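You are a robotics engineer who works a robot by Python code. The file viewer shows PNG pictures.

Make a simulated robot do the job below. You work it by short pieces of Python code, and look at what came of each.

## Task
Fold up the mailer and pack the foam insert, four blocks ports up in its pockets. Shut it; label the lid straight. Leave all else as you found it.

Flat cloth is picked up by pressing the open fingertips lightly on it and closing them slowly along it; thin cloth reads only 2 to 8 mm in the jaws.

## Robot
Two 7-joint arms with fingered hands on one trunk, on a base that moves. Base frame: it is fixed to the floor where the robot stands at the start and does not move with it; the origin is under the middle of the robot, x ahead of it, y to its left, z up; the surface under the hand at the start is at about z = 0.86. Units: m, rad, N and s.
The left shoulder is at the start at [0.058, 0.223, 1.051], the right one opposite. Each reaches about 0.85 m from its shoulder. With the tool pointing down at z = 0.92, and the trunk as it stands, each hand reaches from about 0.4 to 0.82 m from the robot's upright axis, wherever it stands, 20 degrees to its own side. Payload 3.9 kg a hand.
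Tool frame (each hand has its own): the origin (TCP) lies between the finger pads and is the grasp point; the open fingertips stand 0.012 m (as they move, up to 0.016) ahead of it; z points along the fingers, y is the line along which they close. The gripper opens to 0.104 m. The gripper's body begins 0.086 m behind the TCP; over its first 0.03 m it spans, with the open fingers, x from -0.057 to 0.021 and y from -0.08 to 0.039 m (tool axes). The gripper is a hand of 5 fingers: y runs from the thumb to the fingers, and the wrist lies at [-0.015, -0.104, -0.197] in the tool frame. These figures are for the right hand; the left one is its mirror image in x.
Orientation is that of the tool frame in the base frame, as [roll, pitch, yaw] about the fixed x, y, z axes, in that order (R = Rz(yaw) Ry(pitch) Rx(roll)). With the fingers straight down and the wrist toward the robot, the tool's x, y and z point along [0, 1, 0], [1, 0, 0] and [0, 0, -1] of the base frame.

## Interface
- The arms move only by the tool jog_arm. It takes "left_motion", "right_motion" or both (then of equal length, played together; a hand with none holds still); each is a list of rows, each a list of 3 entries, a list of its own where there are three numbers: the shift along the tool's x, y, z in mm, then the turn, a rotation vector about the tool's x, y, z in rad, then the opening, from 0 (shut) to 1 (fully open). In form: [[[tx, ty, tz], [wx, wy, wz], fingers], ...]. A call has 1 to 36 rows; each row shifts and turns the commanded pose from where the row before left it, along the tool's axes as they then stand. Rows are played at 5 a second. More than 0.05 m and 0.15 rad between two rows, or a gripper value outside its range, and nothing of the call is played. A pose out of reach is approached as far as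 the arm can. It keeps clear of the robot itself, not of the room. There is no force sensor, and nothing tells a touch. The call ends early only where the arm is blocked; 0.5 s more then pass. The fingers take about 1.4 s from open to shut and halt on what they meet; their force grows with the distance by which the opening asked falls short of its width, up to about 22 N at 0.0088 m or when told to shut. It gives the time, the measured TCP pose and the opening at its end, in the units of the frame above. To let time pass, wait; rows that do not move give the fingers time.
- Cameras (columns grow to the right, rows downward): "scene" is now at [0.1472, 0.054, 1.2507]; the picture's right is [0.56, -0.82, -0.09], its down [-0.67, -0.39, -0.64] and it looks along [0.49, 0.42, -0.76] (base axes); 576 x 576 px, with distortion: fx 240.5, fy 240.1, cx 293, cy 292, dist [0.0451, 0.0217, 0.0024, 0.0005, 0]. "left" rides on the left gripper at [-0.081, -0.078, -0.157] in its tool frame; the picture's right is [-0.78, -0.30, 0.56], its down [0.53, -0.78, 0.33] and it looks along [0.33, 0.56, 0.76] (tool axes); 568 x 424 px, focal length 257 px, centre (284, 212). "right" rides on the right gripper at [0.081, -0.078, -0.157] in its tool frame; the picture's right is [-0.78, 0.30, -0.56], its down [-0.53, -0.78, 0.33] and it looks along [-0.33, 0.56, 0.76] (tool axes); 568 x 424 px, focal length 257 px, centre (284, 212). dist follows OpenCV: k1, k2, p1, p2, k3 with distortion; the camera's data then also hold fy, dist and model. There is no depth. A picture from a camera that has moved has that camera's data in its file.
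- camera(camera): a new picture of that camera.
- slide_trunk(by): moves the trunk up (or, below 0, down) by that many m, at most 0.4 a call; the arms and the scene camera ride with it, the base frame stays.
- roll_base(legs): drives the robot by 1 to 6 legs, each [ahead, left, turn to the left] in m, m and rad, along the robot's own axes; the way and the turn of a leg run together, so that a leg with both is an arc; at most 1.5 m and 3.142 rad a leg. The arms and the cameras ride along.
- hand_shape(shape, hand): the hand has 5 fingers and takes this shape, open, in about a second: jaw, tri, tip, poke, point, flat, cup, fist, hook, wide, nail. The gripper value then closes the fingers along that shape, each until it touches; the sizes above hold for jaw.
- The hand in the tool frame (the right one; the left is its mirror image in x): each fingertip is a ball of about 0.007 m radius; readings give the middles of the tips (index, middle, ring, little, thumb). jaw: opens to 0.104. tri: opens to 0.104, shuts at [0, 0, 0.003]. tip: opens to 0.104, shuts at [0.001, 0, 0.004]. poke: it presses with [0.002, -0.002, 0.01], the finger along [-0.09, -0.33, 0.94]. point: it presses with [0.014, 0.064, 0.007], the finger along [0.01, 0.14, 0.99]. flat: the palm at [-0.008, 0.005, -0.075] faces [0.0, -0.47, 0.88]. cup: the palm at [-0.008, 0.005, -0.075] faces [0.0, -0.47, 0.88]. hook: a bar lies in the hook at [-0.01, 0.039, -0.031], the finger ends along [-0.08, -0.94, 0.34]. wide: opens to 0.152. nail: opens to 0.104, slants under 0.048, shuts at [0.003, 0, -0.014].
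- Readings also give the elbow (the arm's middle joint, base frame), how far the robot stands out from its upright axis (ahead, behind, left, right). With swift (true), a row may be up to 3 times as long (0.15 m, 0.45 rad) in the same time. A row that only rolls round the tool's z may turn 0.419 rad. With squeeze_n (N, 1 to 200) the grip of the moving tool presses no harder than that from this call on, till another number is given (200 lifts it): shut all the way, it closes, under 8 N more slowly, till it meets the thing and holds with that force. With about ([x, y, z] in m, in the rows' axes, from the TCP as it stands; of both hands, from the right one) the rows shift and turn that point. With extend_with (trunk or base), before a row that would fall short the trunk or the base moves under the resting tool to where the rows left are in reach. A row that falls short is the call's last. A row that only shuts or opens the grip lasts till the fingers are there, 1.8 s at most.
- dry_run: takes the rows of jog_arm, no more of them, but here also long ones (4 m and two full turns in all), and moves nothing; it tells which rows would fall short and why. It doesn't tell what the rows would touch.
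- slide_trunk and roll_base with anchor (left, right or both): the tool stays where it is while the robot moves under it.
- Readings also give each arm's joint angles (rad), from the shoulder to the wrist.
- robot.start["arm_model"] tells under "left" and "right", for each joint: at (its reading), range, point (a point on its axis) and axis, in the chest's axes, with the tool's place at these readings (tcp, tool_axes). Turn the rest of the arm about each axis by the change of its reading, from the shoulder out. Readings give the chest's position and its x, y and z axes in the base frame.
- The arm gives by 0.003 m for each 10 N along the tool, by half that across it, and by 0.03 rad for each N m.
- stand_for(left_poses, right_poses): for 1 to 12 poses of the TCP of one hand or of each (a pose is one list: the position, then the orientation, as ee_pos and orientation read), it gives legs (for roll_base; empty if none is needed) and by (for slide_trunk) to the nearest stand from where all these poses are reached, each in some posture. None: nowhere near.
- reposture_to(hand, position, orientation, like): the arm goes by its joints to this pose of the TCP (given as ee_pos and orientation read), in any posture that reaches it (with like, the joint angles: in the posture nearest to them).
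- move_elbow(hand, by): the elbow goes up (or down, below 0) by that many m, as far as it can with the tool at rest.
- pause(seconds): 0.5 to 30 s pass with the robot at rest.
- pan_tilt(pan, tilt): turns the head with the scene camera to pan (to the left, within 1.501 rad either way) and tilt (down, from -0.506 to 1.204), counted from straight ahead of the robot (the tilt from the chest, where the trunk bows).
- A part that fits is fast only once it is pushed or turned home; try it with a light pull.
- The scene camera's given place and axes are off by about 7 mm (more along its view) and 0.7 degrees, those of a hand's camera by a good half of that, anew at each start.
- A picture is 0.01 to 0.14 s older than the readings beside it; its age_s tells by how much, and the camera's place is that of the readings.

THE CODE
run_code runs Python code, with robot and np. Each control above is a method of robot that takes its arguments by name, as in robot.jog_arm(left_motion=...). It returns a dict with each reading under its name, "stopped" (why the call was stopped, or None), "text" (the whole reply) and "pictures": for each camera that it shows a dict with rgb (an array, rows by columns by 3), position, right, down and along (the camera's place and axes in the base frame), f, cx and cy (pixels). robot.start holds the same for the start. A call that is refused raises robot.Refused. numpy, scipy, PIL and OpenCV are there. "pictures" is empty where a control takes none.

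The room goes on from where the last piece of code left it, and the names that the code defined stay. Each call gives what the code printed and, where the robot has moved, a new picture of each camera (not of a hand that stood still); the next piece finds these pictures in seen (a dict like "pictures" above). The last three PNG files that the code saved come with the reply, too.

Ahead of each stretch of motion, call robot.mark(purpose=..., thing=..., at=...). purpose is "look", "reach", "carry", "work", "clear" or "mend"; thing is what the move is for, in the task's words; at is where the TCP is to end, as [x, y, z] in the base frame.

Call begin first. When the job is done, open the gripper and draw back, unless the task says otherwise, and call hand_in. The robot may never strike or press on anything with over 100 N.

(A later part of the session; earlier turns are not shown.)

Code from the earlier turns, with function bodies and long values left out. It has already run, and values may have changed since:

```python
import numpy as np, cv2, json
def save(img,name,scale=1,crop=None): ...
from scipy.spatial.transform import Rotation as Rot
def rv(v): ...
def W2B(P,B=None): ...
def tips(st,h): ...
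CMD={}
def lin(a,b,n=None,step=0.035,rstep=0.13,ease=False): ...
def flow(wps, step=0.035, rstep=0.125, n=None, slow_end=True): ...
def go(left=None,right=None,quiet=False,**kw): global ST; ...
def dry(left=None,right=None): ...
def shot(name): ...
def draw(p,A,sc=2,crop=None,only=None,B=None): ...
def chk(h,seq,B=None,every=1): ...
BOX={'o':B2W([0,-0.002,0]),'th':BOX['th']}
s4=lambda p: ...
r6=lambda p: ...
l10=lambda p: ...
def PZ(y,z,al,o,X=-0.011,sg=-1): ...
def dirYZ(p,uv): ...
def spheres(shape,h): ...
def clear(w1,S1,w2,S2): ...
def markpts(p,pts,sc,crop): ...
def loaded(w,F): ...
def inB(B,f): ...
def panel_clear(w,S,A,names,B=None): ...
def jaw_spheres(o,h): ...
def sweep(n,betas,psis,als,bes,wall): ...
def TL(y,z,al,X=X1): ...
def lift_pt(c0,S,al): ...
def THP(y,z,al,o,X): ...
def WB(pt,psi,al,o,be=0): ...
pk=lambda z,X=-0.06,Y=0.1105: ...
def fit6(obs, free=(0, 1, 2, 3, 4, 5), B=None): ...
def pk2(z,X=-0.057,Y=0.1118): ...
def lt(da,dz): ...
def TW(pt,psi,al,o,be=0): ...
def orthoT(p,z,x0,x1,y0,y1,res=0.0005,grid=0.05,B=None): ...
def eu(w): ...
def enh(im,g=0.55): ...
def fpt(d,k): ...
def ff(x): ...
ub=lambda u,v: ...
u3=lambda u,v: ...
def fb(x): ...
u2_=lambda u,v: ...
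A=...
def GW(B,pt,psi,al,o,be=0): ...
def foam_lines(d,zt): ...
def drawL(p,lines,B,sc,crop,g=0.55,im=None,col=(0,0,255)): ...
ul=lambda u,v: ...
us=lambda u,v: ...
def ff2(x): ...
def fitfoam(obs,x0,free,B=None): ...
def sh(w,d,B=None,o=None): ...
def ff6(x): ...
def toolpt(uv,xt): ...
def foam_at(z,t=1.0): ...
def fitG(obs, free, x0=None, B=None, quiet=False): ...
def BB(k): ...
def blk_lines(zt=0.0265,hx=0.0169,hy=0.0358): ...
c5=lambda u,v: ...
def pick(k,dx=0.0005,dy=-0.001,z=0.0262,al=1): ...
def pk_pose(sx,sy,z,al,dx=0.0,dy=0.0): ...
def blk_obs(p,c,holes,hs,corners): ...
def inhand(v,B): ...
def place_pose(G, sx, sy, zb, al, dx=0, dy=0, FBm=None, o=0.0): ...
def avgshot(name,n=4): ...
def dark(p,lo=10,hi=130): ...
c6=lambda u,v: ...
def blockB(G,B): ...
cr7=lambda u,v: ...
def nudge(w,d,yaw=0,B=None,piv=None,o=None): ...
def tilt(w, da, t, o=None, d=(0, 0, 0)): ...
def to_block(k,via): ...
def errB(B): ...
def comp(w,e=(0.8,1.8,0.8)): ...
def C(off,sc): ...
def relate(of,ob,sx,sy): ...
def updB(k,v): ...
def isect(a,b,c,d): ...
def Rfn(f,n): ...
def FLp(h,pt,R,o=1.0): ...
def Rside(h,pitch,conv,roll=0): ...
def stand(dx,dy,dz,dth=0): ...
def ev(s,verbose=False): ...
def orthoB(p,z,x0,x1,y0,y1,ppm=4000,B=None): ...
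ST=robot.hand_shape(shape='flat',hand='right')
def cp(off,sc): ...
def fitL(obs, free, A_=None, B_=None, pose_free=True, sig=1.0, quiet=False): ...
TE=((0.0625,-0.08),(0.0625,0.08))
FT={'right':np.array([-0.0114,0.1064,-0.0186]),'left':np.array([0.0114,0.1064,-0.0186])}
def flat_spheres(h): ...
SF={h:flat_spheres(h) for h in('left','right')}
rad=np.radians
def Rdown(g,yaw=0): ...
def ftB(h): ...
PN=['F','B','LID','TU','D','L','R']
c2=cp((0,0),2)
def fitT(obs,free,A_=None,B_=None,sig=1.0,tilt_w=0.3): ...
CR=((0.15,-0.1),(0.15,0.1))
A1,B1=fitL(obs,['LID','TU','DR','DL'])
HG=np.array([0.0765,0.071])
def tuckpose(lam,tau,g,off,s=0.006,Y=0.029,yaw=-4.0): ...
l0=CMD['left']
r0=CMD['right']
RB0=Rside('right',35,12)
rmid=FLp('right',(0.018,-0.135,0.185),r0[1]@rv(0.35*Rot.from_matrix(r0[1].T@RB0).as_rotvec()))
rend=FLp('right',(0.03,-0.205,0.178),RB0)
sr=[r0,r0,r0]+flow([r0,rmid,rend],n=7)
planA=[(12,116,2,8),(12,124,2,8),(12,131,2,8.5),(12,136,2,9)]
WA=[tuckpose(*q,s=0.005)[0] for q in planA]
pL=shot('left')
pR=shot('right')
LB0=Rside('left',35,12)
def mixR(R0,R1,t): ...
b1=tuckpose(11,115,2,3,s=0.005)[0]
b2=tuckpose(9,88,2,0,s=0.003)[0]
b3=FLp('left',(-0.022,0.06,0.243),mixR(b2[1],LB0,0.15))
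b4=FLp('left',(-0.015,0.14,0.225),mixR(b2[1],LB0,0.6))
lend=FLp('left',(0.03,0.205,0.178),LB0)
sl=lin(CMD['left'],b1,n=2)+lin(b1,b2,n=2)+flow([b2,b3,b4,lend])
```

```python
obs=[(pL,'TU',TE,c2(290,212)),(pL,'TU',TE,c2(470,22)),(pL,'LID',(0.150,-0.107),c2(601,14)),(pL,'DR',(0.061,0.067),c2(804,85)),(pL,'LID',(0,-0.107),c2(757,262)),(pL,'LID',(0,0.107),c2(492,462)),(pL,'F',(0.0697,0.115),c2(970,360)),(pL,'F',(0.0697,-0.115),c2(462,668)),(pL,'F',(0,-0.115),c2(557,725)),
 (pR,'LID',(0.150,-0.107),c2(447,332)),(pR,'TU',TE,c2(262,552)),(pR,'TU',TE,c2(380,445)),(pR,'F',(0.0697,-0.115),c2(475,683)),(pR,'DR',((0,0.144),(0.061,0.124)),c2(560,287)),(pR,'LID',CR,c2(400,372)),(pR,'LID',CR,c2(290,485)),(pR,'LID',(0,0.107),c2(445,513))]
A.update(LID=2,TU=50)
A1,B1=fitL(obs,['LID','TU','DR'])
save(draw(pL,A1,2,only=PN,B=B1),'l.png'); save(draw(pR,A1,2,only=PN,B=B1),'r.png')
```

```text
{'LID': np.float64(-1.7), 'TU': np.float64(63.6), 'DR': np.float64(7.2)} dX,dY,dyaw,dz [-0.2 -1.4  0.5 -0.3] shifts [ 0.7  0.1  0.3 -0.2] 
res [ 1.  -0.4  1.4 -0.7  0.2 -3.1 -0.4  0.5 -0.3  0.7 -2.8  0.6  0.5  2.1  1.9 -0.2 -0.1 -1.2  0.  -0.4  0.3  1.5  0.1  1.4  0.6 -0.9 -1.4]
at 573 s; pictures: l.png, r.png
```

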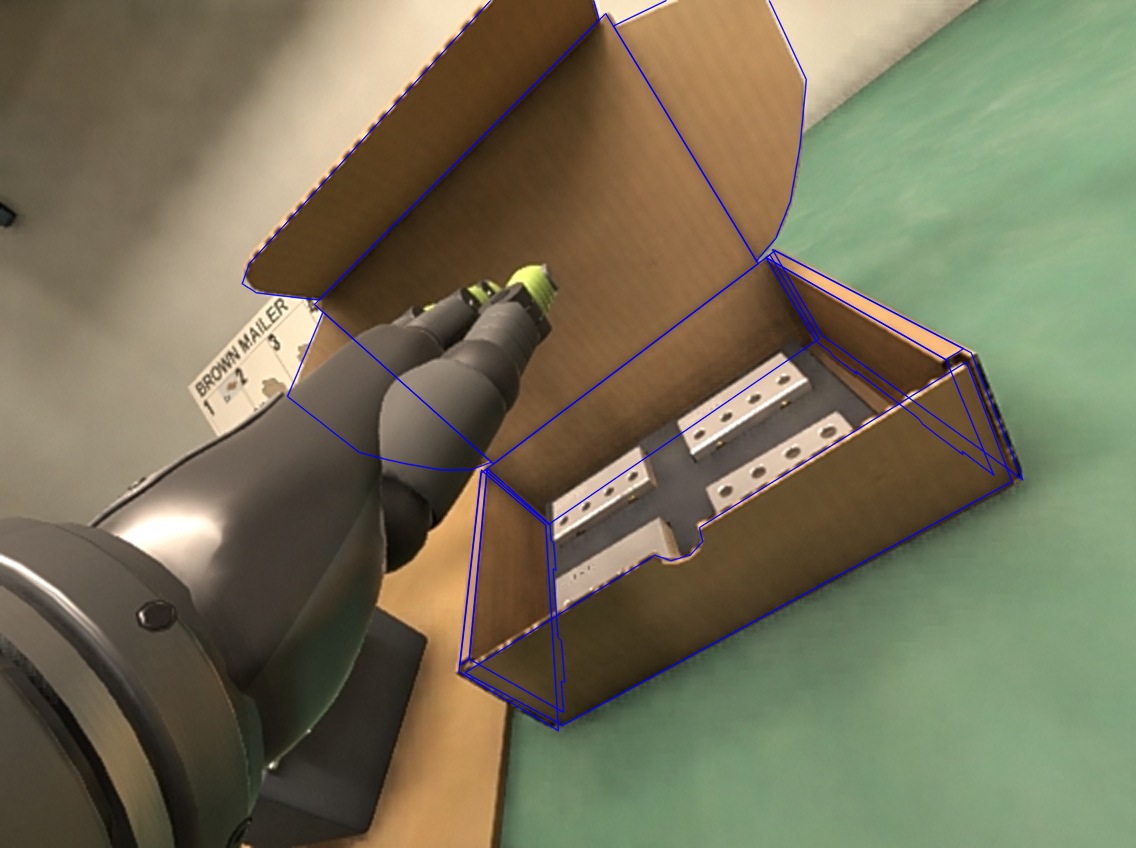

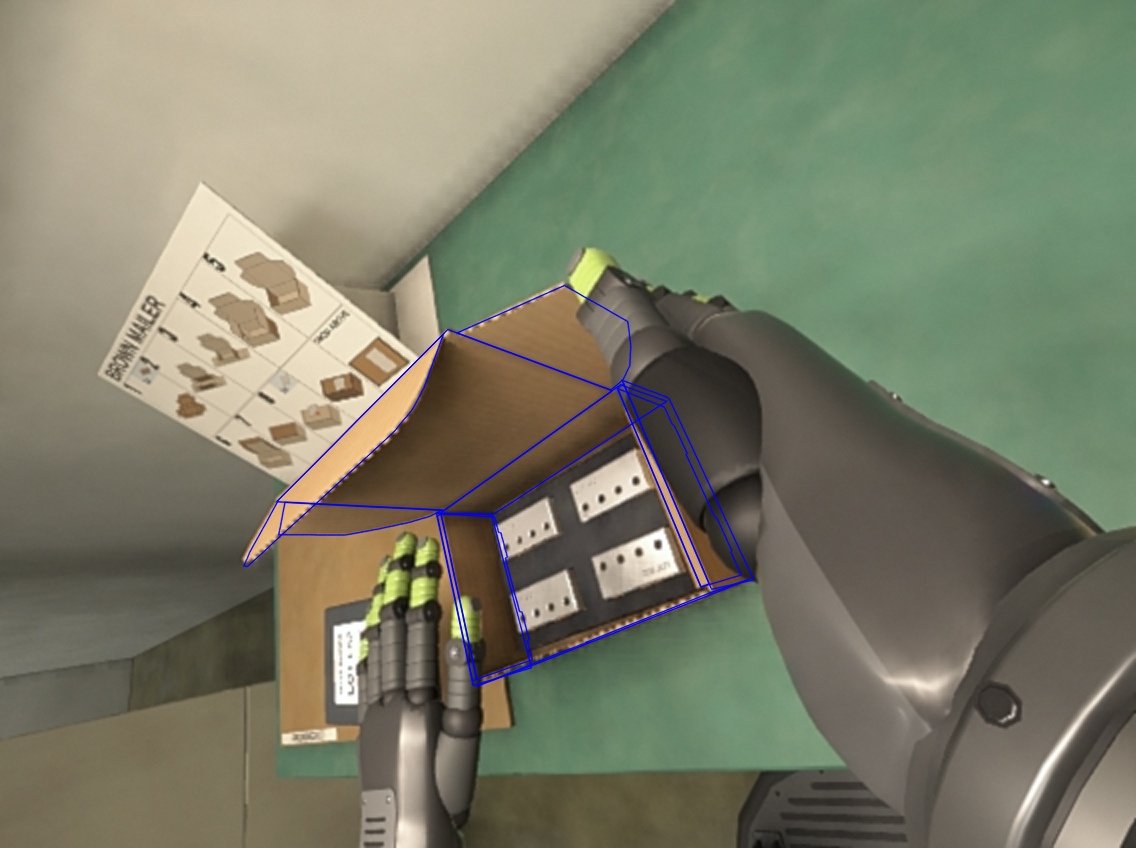

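```python
BOX.update(o=np.r_[(0.6*B1['o']+0.4*BOX['o'])[:2],0.86],th=0.6*B1['th']+0.4*BOX['th']); A.update(LID=-1.7,TU=63.6,DR=5,DL=0)
H3=np.array([0.076,0,0.0715])
def flapfr(h,lam,de):
    sg=1 if h=='left' else -1; l,d=rad(lam),rad(de)
    return H3+[0,sg*0.107,0],np.array([-np.sin(d)*np.cos(l),sg*np.cos(d),-np.sin(d)*np.sin(l)]),np.array([-np.sin(l),0,np.cos(l)]),np.array([np.cos(d)*np.cos(l),sg*np.sin(d),np.cos(d)*np.sin(l)])
def Rflap(h,pitch,conv):
    sg=1 if h=='left' else -1; R=rv([0,rad(pitch),0])@rv([0,0,-sg*rad(conv)]); return Rfn(R@[1,0,0],R@[0,-sg,0]),R@[1,0,0],R@[0,-sg,0]
def flapedge(h,lam,de,pitch,conv,off,bc=0.113,s=0.015,r=0.0065):
    O,ea,eb,m=flapfr(h,lam,de); R,f,n=Rflap(h,pitch,conv); N=np.cross(eb,f); N/=np.linalg.norm(N); N*=-np.sign(N@n)
    Cc=O+0.061*ea+bc*eb+0.0012*m+s*f+r*N
    return FLp(h,Cc+off/1000*n,R)
def flapface(h,lam,de,pitch,conv,off,a,b,lead=0,r=0.0065):
    O,ea,eb,m=flapfr(h,lam+lead,de); R,f,n=Rflap(h,pitch,conv)
    return FLp(h,O+a*ea+b*eb+(0.0012+r)*m+off/1000*n,R)
def tipB(h,w): return np.round(W2B(w[0]+w[1]@FT[h]),4)
preL=flapedge('left',-1.7,0,28,18,-9); preR=flapedge('right',-1.7,4,28,18,-9); print(tipB('left',preL),tipB('right',preR))
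l0=CMD['left']; r0=CMD['right']
sl=flow([l0,FLp('left',(0.005,0.095,0.175),mixR(l0[1],preL[1],0.35)),FLp('left',(0.03,0.18,0.182),mixR(l0[1],preL[1],0.75)),FLp('left',(0.07,0.192,0.182),mixR(l0[1],preL[1],0.93)),preL])
sr=flow([r0,FLp('right',(0.065,-0.195,0.18),mixR(r0[1],preR[1],0.7)),preR],n=len(sl)); print(len(sl),len(sr))
print([min(panel_clear(w,SF['left'],A,['TU','LID','DL','L']).values()) for w in sl]); print([min(panel_clear(w,SF['right'],A,['TU','LID','DR']).values()) for w in sr])
dry(left=sl,right=sr)
for h,w in(('left',preL),('right',preR)):
    print(h,[round(min(panel_clear(w,SF[h][16*i:16*i+16],A,['DL','DR']).values()),4) for i in range(4)])
```

```text
[0.0978 0.178  0.1763] [ 0.0936 -0.178   0.1765]
16 16
[0.0584, 0.0617, 0.0638, 0.064, 0.061, 0.0577, 0.0533, 0.0508, 0.0527, 0.049, 0.0437, 0.0387, 0.0298, 0.0192, 0.0105, 0.0053]
[0.0442, 0.0414, 0.0386, 0.0358, 0.0328, 0.0294, 0.0261, 0.023, 0.0203, 0.0181, 0.0158, 0.0136, 0.0122, 0.0105, 0.0071, 0.0056]
every row is in reach
left fingertips at the last pose, as now bent (base frame): [[0.536, 0.271, 1.062], [0.536, 0.267, 1.038], [0.518, 0.263, 1.022], [0.486, 0.26, 1.014], [0.507, 0.275, 1.108]]
right fingertips at the last pose, as now bent (base frame): [[0.66, -0.07, 1.064], [0.661, -0.071, 1.038], [0.645, -0.08, 1.023], [0.618, -0.098, 1.014], [0.645, -0.096, 1.109]]
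left [0.0141, 0.0078, 0.0053, 0.0286]
right [0.0148, 0.0083, 0.0056, 0.0279]
at 573 s; pictures: scene
```

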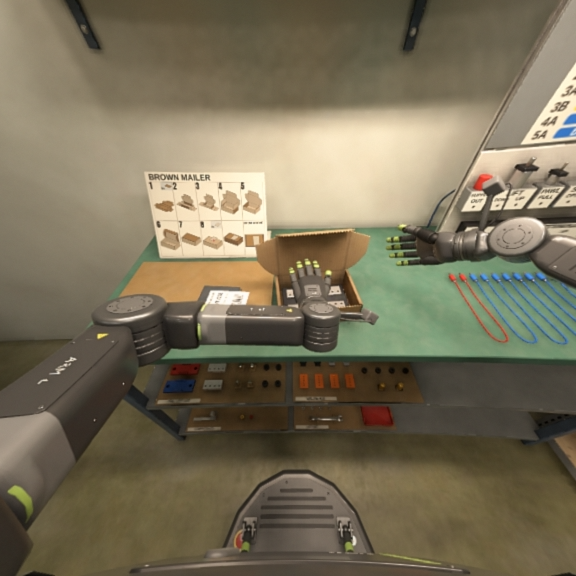

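```python
KW=dict(bc=0.110,s=0.023)
preL=flapedge('left',-1.7,0,20,18,-10,**KW); preR=flapedge('right',-1.7,4,20,18,-10,**KW); print(tipB('left',preL),tipB('right',preR))
sl=flow([l0,FLp('left',(0.005,0.095,0.175),mixR(l0[1],preL[1],0.35)),FLp('left',(0.03,0.18,0.182),mixR(l0[1],preL[1],0.75)),FLp('left',(0.075,0.192,0.18),mixR(l0[1],preL[1],0.93)),preL])
sr=flow([r0,FLp('right',(0.07,-0.195,0.178),mixR(r0[1],preR[1],0.7)),preR],n=len(sl)); print(len(sl),len(sr))
print([min(panel_clear(w,SF['left'],A,['TU','LID','DL','L']).values()) for w in sl]); print([min(panel_clear(w,SF['right'],A,['TU','LID','DR']).values()) for w in sr])
for h,w in(('left',preL),('right',preR)):
    print(h,[round(min(panel_clear(w,SF[h][16*i:16*i+16],A,['DL','DR']).values()),4) for i in range(4)])
def zmin(w,h): return round(float((W2B(SF[h][:,:3]@w[1].T+w[0])[:,2]-SF[h][:,3]).min()),3)
print([zmin(w,'left') for w in sl], zmin(flapedge('left',14,50,4,18,5,**KW),'left'))
robot.mark(purpose='reach',thing='lid dust flaps',at=list(map(float,preL[0])))
go(left=sl,right=sr)
print(ftB('left'),ftB('right'))
pS=shot('scene'); pL=shot('left'); pR=shot('right')
save(draw(pL,A,2,only=PN),'l.png'); save(draw(pR,A,2,only=PN),'r.png'); save(draw(pS,A,6,(215,205,410,340),only=PN),'s.png')
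```

```text
[0.106  0.1766 0.1728] [ 0.1018 -0.1765  0.1729]
15 15
[0.0587, 0.0622, 0.0643, 0.064, 0.0608, 0.0569, 0.0527, 0.0527, 0.0509, 0.045, 0.0397, 0.0289, 0.0175, 0.0122, 0.007]
[0.0446, 0.0421, 0.0393, 0.0364, 0.0326, 0.0289, 0.0254, 0.0223, 0.0197, 0.0179, 0.0159, 0.0142, 0.0105, 0.0085, 0.0076]
left [0.0124, 0.0088, 0.007, 0.0187]
right [0.0131, 0.0093, 0.0076, 0.0182]
[0.159, 0.162, 0.159, 0.156, 0.153, 0.15, 0.149, 0.148, 0.148, 0.147, 0.146, 0.146, 0.144, 0.139, 0.136] 0.118
left tcpB [0.0163 0.1395 0.2172] err mm [ 1.8 -0.1 -1. ] rot [ 0.004 -0.     0.   ] open 0.0 idx [0.1053 0.1809 0.1962] thb [0.0743 0.1953 0.2391] q [ 0.91  0.78 -1.07  1.73  0.65 -0.36  2.3 ]
right tcpB [ 0.0116 -0.1394  0.2191] err mm [1.3 0.1 0.7] rot [-0.003 -0.    -0.006] open 0.0 idx [ 0.0986 -0.1773  0.2006] thb [ 0.0687 -0.196   0.242 ] q [ 1.    0.85 -1.02  1.22  2.39 -0.66  0.52]
[[0.1053 0.1809 0.1962]
 [0.1077 0.1774 0.1732]
 [0.0921 0.1799 0.1546]
 [0.0618 0.1888 0.1423]
 [0.0743 0.1953 0.2391]] [[ 0.0986 -0.1773  0.2006]
 [ 0.1024 -0.1782  0.1744]
 [ 0.0861 -0.1816  0.1564]
 [ 0.0569 -0.1889  0.1444]
 [ 0.0687 -0.196   0.242 ]]
at 577 s; pictures: scene, right, left, l.png, r.png, s.png
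```

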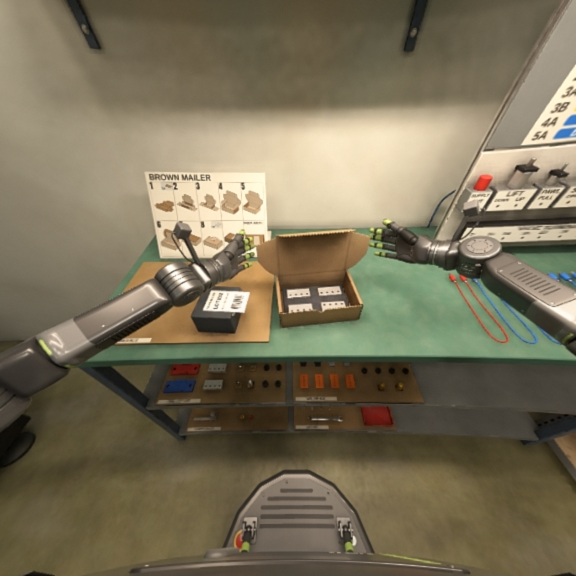

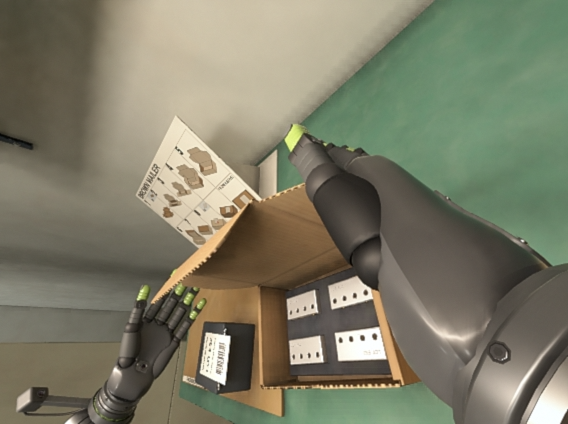

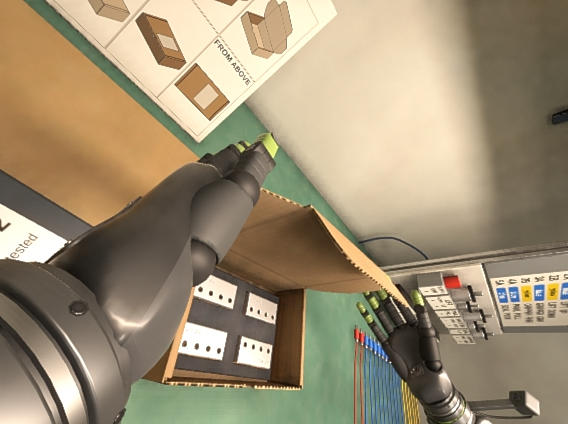

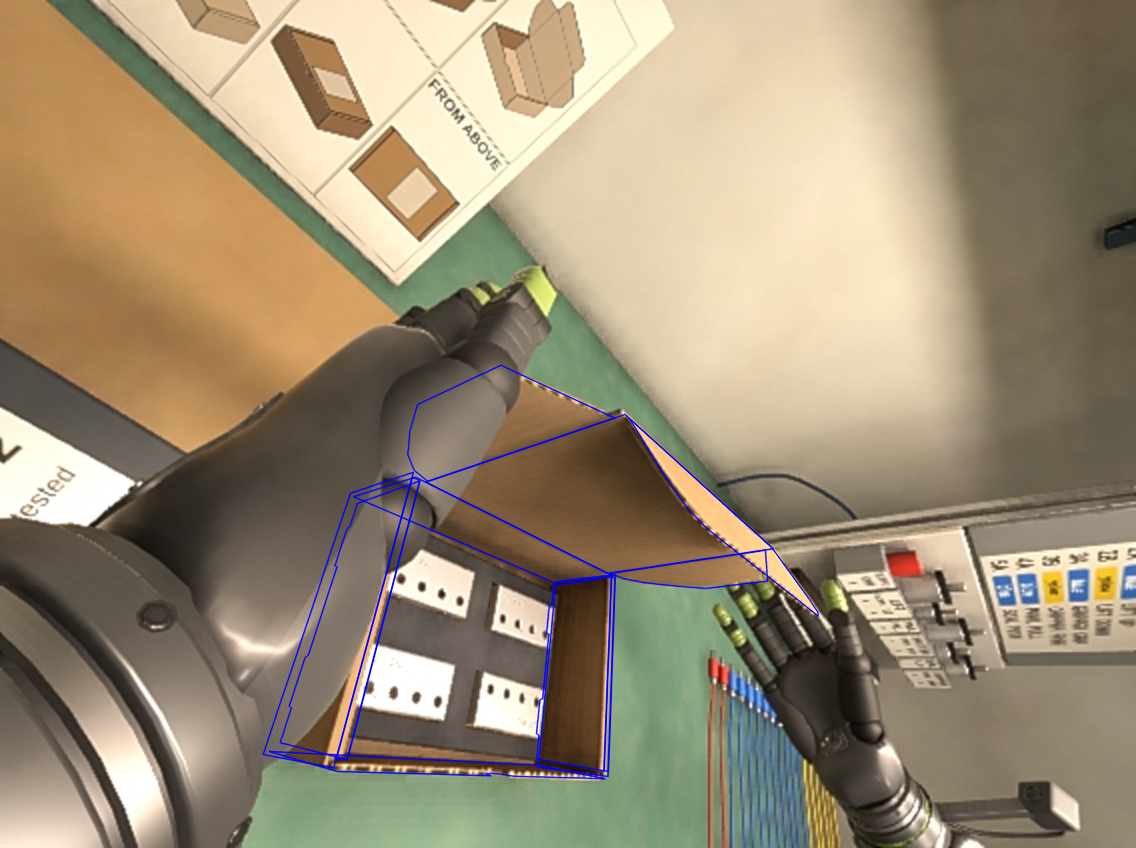

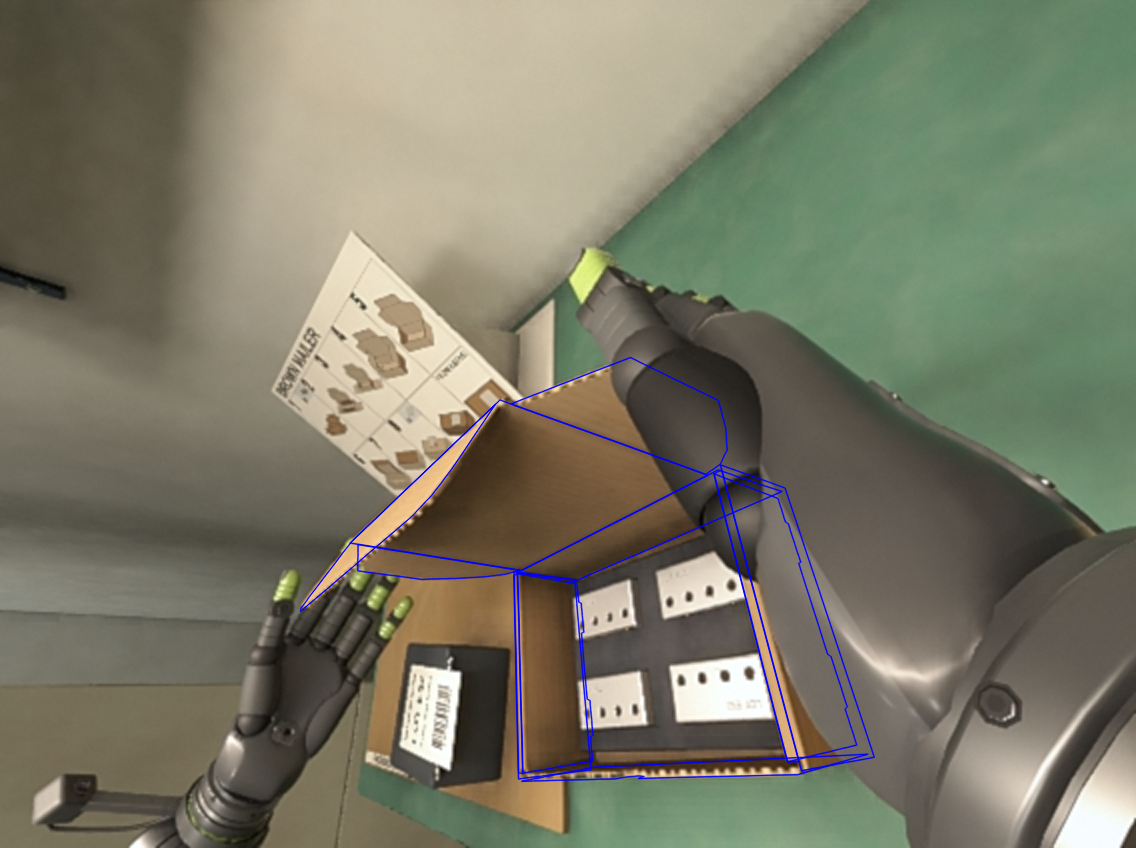

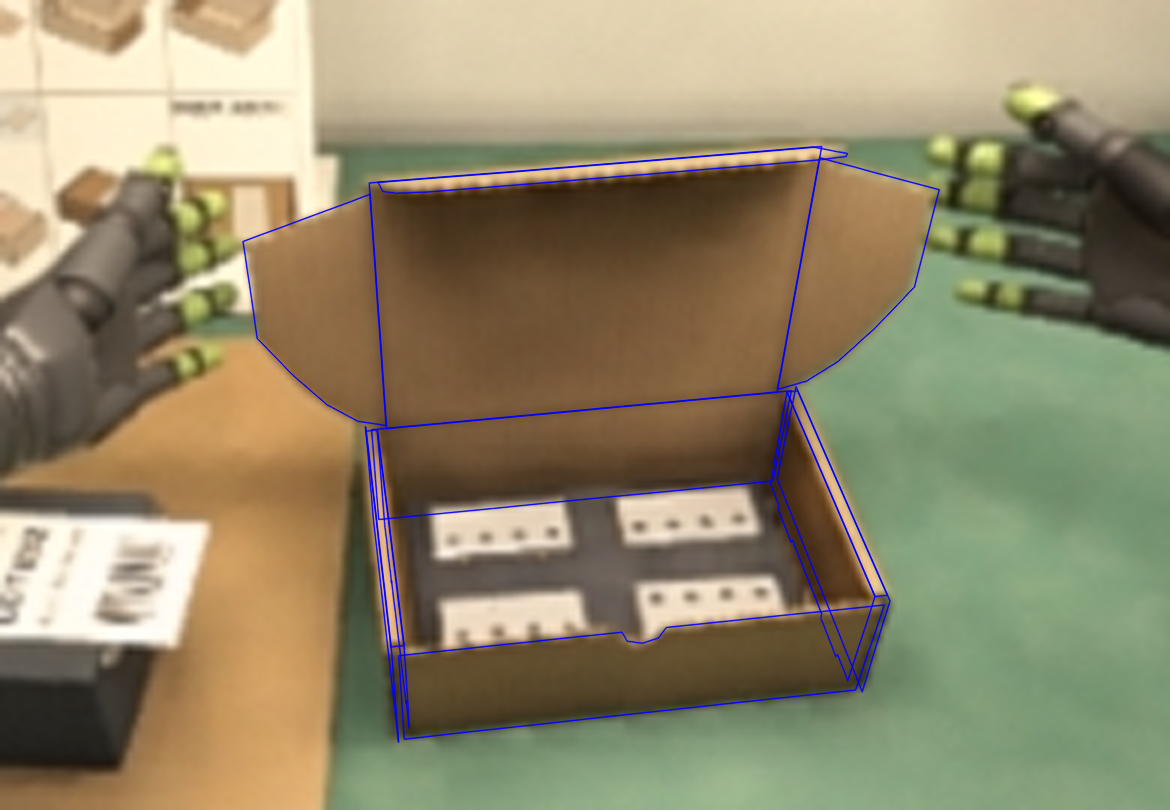

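```python
planB=[(-1.7,0,4,-1,-1),(0,0,4,2,2),(5,2,6,4,4),(10,4,8,6,6),(15,7,11,8,7),(16,13,15,9,7),(16,20,21,9,7),(16,28,28,7.5,7),(15,37,37,6,6)]
sl=[flapedge('left',l,dl,18.3-l,18,ol,**KW) for l,dl,dr,ol,orr in planB]; sr=[flapedge('right',l,dr,18.3-l,18,orr,**KW) for l,dl,dr,ol,orr in planB]
robot.mark(purpose='work',thing='lid dust flaps',at=list(map(float,sl[-1][0])))
go(left=sl,right=sr)
print(ftB('left'),tipB('left',sl[-1]),ftB('right'),tipB('right',sr[-1])); print(ST['left_fingertips'],ST['right_fingertips'])
A.update(LID=15,DL=37,DR=37)
def look3():
    global pS,pL,pR
    pS=shot('scene'); pL=shot('left'); pR=shot('right')
    save(draw(pL,A,2,only=PN),'l.png'); save(draw(pR,A,2,only=PN),'r.png'); save(draw(pS,A,6,(215,205,410,350),only=PN),'s.png')
look3()
```

```text
left tcpB [-0.0644  0.1161  0.1853] err mm [1.3 3.3 0.2] rot [ 0.003 -0.012  0.016] open 0.0 idx [0.0262 0.1588 0.1917] thb [-0.0164  0.1727  0.2234] q [ 0.38  0.6  -0.71  1.9   0.06 -0.29  2.24]
right tcpB [-0.0653 -0.1138  0.1857] err mm [ 0.3 -1.   0.6] rot [-0.009 -0.007 -0.01 ] open 0.0 idx [ 0.0213 -0.149   0.1923] thb [-0.0177 -0.1703  0.2248] q [ 0.49  0.84 -0.58  1.51  2.45 -0.54  0.08]
[[ 0.0262  0.1588  0.1917]
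 [ 0.0354  0.1554  0.1705]
 [ 0.0239  0.1557  0.1489]
 [ 0.0006  0.1663  0.1274]
 [-0.0164  0.1727  0.2234]] [0.035  0.1498 0.1679] [[ 0.0213 -0.149   0.1923]
 [ 0.0345 -0.1531  0.17  ]
 [ 0.0225 -0.1545  0.1485]
 [-0.0002 -0.164   0.128 ]
 [-0.0177 -0.1703  0.2248]] [ 0.035  -0.1498  0.1679]
[[-0.0105, 0.0967, -0.0247], [0.0103, 0.106, -0.0194], [0.0324, 0.0957, -0.0217], [0.055, 0.0759, -0.0363], [-0.0402, 0.0561, -0.0468]] [[0.0107, 0.0913, -0.0186], [-0.011, 0.106, -0.0198], [-0.0331, 0.0955, -0.023], [-0.0548, 0.076, -0.0362], [0.041, 0.0554, -0.0473]]
at 580 s; pictures: scene, right, left, l.png, r.png, s.png
```

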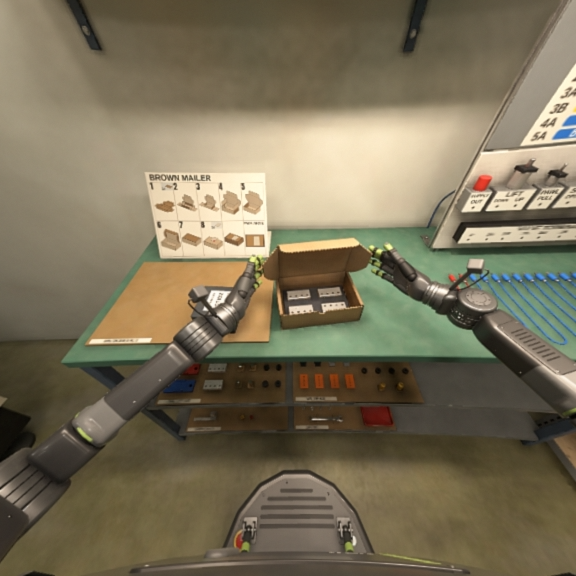

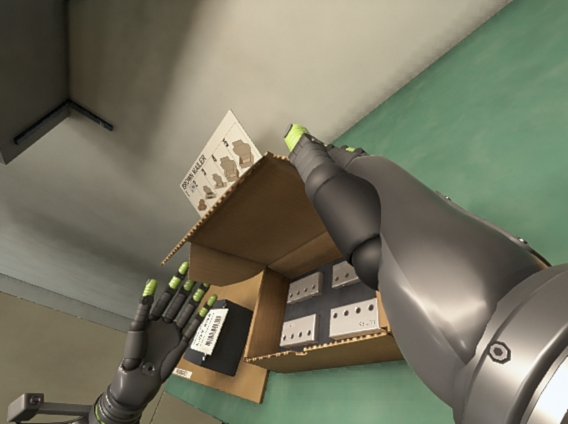

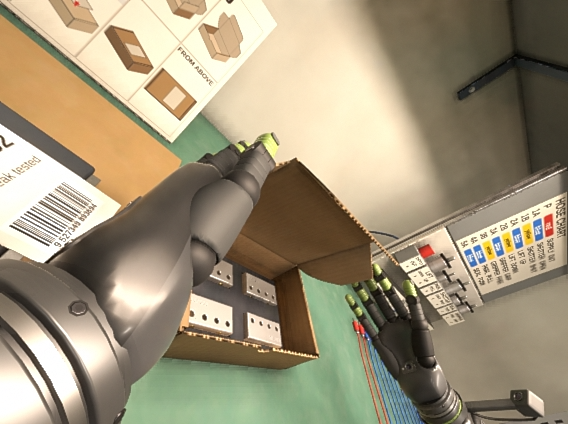

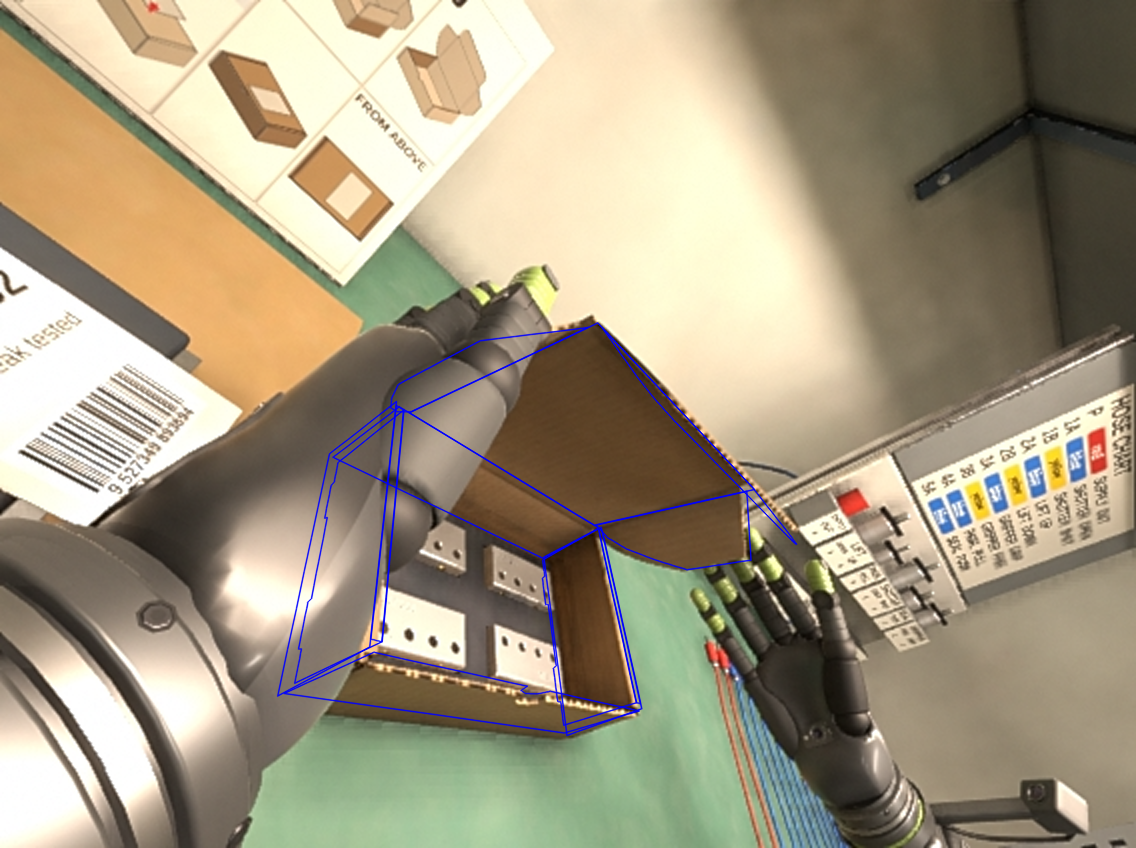

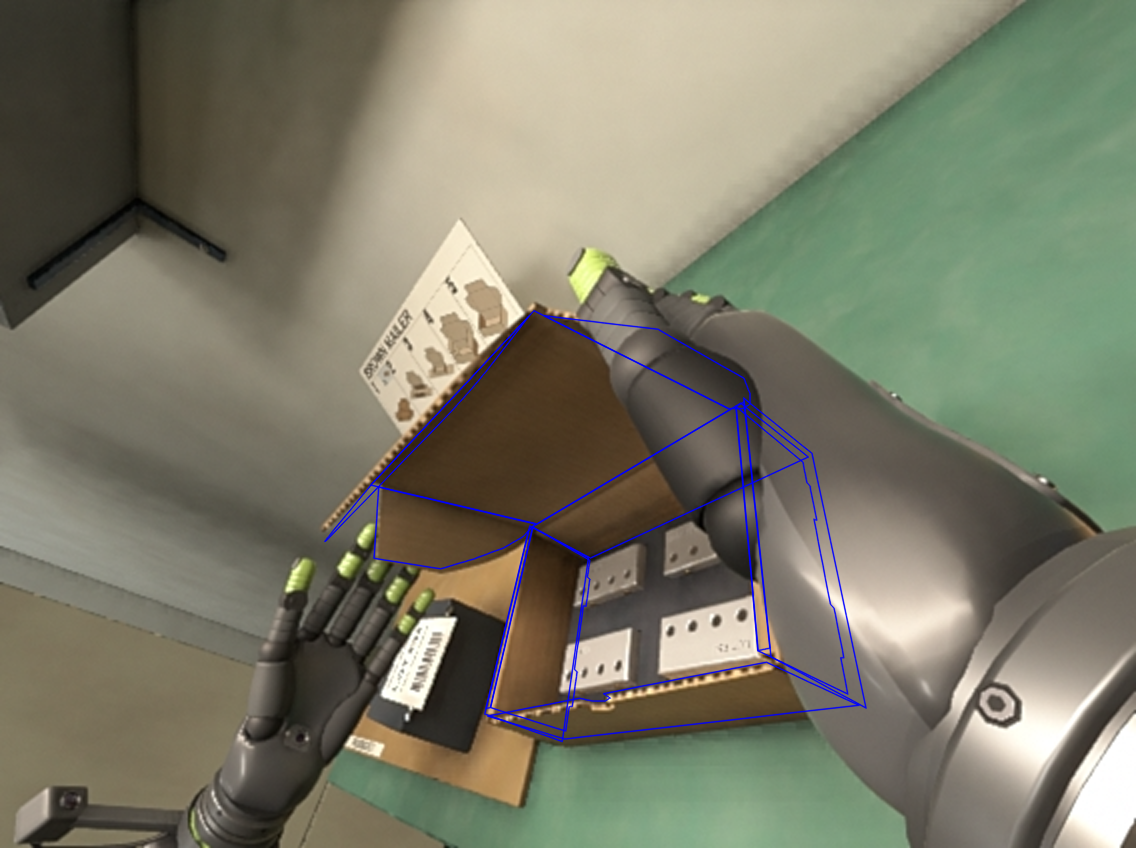

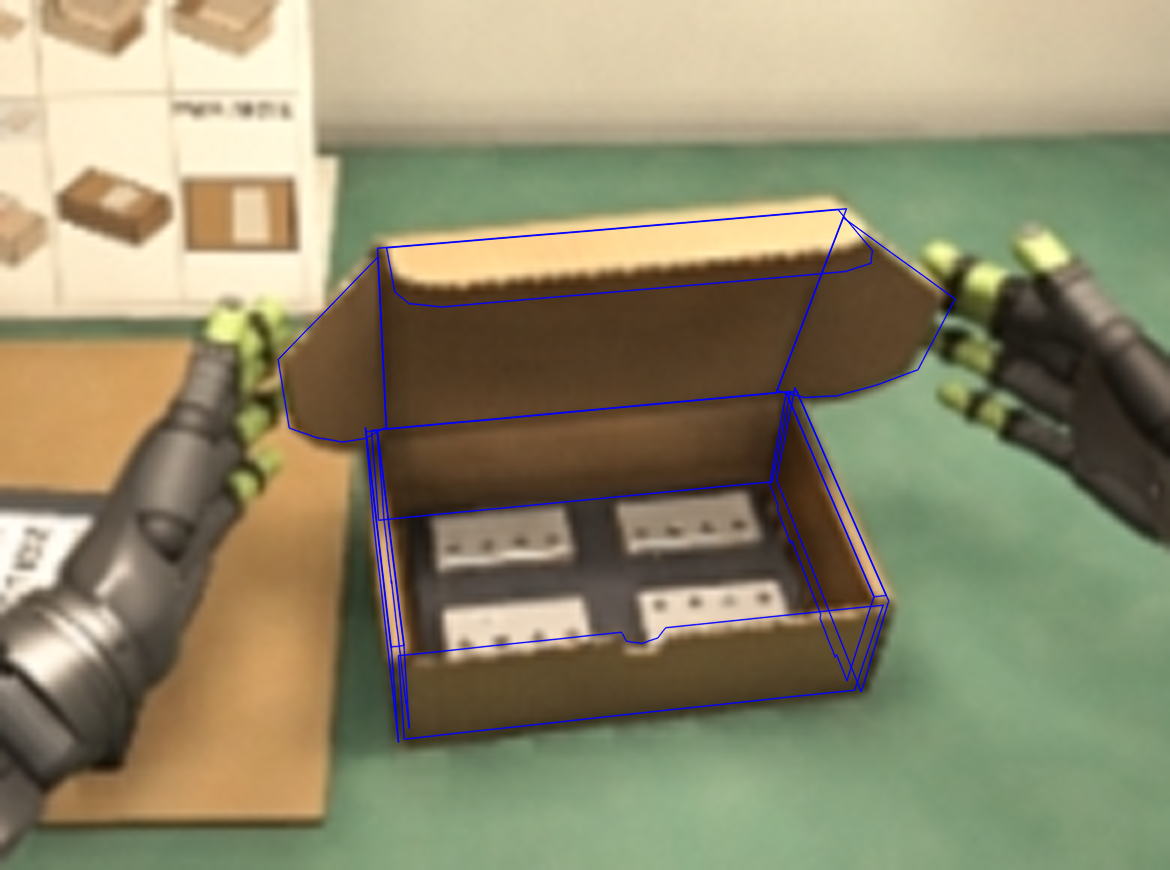

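```python
cs=cp((215,205),6)
obs=[(pL,'LID',(0.150,0.107),c2(592,319)),(pL,'DR',(0.061,0.124),c2(746,560)),(pL,'LID',(0,-0.107),c2(598,528)),(pL,'F',(0.0697,0.115),c2(633,716)),(pL,'F',((0.0697,-0.1),(0.0697,0.1)),c2(370,666)),(pL,'TU',TE,c2(670,395)),(pL,'TU',TE,c2(780,513)),
 (pR,'LID',(0.150,-0.107),c2(535,305)),(pR,'DL',(0.061,-0.124),c2(376,559)),(pR,'LID',(0,0.107),c2(535,527)),(pR,'F',(0.0697,-0.115),c2(491,722)),(pR,'F',(0,-0.115),c2(566,744)),(pR,'F',(0.0697,0.115),c2(780,668)),(pR,'TU',TE,c2(340,510)),(pR,'TU',TE,c2(450,385)),
 (pS,'DR',(0.061,0.124),cs(946,294)),(pS,'DL',(0.061,-0.124),cs(279,357)),(pS,'F',(0,-0.115),cs(408,746)),(pS,'F',(0,0.115),cs(858,693)),(pS,'F',(0.0697,0.115),cs(889,605)),(pS,'TU',TE,cs(450,289)),(pS,'TU',TE,cs(800,258)),(pS,'LID',(0.150,0.107),cs(378,243)),(pS,'LID',(0.150,-0.107),cs(840,200))]
A1,B1=fitL(obs,['LID','TU','DR','DL'])
for h in('left','right'):
    O,ea,eb,m=flapfr(h,A1['LID'],A1['DL' if h=='left' else 'DR']); t=W2B(tips(ST,h),B1)-O
    print(h,np.round(np.c_[t@ea,t@eb,t@m],4).tolist())
```

```text
{'LID': np.float64(12.2), 'TU': np.float64(60.4), 'DR': np.float64(42.8), 'DL': np.float64(40.0)} dX,dY,dyaw,dz [-3.3 -1.1  0.6 -2.9] shifts [0.4 0.1 0.1 0.5 0.2 0.5] 
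res [ 1.2  1.   1.  -0.2 -3.4  0.1  1.8 -0.6  0.4  0.2  0.   1.5 -0.6 -0.9 -0.5  1.6  0.6 -0.5  0.4  0.9  0.6 -2.7 -0.1 -0.4  0.5  0.3  0.8  0.7  0.2 -0.1  0.
 -0.2  0.  -0.5  0.6 -0.6 -0.8 -0.2  0.   0.4  0.2]
left [[0.0518, 0.1298, 0.0201], [0.0462, 0.1071, 0.0213], [0.0567, 0.0884, 0.0094], [0.0825, 0.0723, -0.0044], [0.0851, 0.1698, 0.0026]]
right [[0.0476, 0.1321, 0.0092], [0.0452, 0.1075, 0.018], [0.0571, 0.089, 0.0069], [0.082, 0.0737, -0.0063], [0.0843, 0.1721, 0.0003]]
at 580 s; pictures: none, as the robot has not moved
```

```python
BOX.update(o=np.r_[B1['o'][:2],0.86],th=B1['th']); H3=np.array([0.076,0,0.070]); A.update(TU=61)
KW=dict(bc=0.113,s=0.022)
for h in('left','right'): print(tipB(h,CMD[h]),tipB(h,flapedge(h,12.5,41,4,18,5,**KW)))
def Bseq(h):
    return [flapedge(h,12.5,50,5,18,4.5,**KW),flapedge(h,12,59,6,18,4.5,**KW),flapedge(h,12,68,6,18,5,**KW),
            flapface(h,12,75,9,20,6,0.0385,0.106),flapface(h,12,82,14,23,6.5,0.0375,0.106),flapface(h,12.5,88,20,26,7,0.0365,0.106),flapface(h,13,92,25,28,7,0.036,0.106)]
sl,sr=Bseq('left'),Bseq('right')
for a,b in zip(sl,sr): print(tipB('left',a),round(float(clear(a,SF['left'],b,SF['right'])),3),zmin(a,'left'),panel_clear(a,SF['left'],{**A,'LID':12.5},['TU','LID','L']))
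dry(left=sl,right=sr)
```

```text
[0.0399 0.1505 0.1679] [0.0347 0.1484 0.171 ]
[ 0.0368 -0.1491  0.1679] [ 0.0347 -0.1484  0.171 ]
[0.0282 0.1422 0.1691] 0.27 0.121 {'TU': 0.0437, 'LID': 0.0347, 'L': 0.0582}
[0.0234 0.1345 0.1682] 0.255 0.121 {'TU': 0.039, 'LID': 0.0321, 'L': 0.0541}
[0.019  0.1256 0.1673] 0.237 0.12 {'TU': 0.0345, 'LID': 0.0306, 'L': 0.0497}
[0.0175 0.1188 0.1667] 0.223 0.122 {'TU': 0.0312, 'LID': 0.0293, 'L': 0.0494}
[0.0162 0.1139 0.1668] 0.213 0.125 {'TU': 0.0284, 'LID': 0.0292, 'L': 0.0521}
[0.0148 0.1097 0.1667] 0.205 0.129 {'TU': 0.0265, 'LID': 0.0271, 'L': 0.0558}
[0.0139 0.1073 0.1665] 0.2 0.133 {'TU': 0.0245, 'LID': 0.0254, 'L': 0.0592}
every row is in reach
left fingertips at the last pose, as now bent (base frame): [[0.479, 0.173, 1.051], [0.479, 0.169, 1.027], [0.46, 0.162, 1.012], [0.431, 0.167, 1.0], [0.447, 0.185, 1.095]]
right fingertips at the last pose, as now bent (base frame): [[0.557, -0.036, 1.053], [0.559, -0.035, 1.027], [0.543, -0.044, 1.011], [0.522, -0.066, 1.0], [0.547, -0.068, 1.096]]
at 580 s; pictures: scene
```

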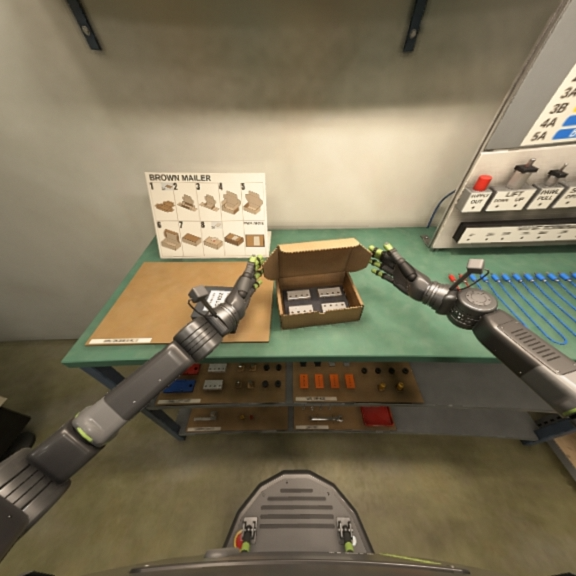

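```python
OFFH={'left':(0.003,0,-0.0025),'right':(0.001,0,-0.0025)}
sl=[sh(w,OFFH['left']) for w in sl]; sr=[sh(w,OFFH['right']) for w in sr]
robot.mark(purpose='work',thing='lid dust flaps',at=list(map(float,sl[-1][0])))
go(left=sl,right=sr)
print(ftB('left'),tipB('left',sl[-1]),ftB('right'),tipB('right',sr[-1])); print(ST['left_fingertips'],ST['right_fingertips'])
A.update(LID=12,DL=92,DR=92); look3()
```

```text
left tcpB [-0.0729  0.0912  0.2196] err mm [1.8 2.7 0.3] rot [ 0.006 -0.003  0.008] open 0.0 idx [0.0189 0.1165 0.1895] thb [-0.0056  0.1385  0.2328] q [ 0.78  0.75 -1.02  1.95  0.65 -0.45  2.33]
right tcpB [-0.0752 -0.089   0.2195] err mm [ 1.5 -0.5  0.2] rot [-0.008 -0.007 -0.013] open 0.096 idx [ 0.0187 -0.1188  0.1898] thb [-0.0084 -0.1371  0.2341] q [ 0.83  0.97 -0.91  1.54  2.35 -0.7   0.66]
[[ 0.0189  0.1165  0.1895]
 [ 0.0197  0.1135  0.1651]
 [ 0.0026  0.1171  0.1492]
 [-0.0275  0.1285  0.138 ]
 [-0.0056  0.1385  0.2328]] [0.0169 0.1073 0.164 ] [[ 0.0187 -0.1188  0.1898]
 [ 0.0184 -0.1116  0.1656]
 [-0.0001 -0.1144  0.1477]
 [-0.0295 -0.1265  0.1383]
 [-0.0084 -0.1371  0.2341]] [ 0.0149 -0.1073  0.164 ]
[[-0.0112, 0.0963, -0.0243], [0.0106, 0.1072, -0.0211], [0.0322, 0.0984, -0.0247], [0.055, 0.0759, -0.0363], [-0.0402, 0.0561, -0.0468]] [[0.0121, 0.0982, -0.0282], [-0.01, 0.1079, -0.0208], [-0.034, 0.0986, -0.0238], [-0.0548, 0.076, -0.0362], [0.041, 0.0554, -0.0473]]
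at 582 s; pictures: scene, right, left, l.png, r.png, s.png
```

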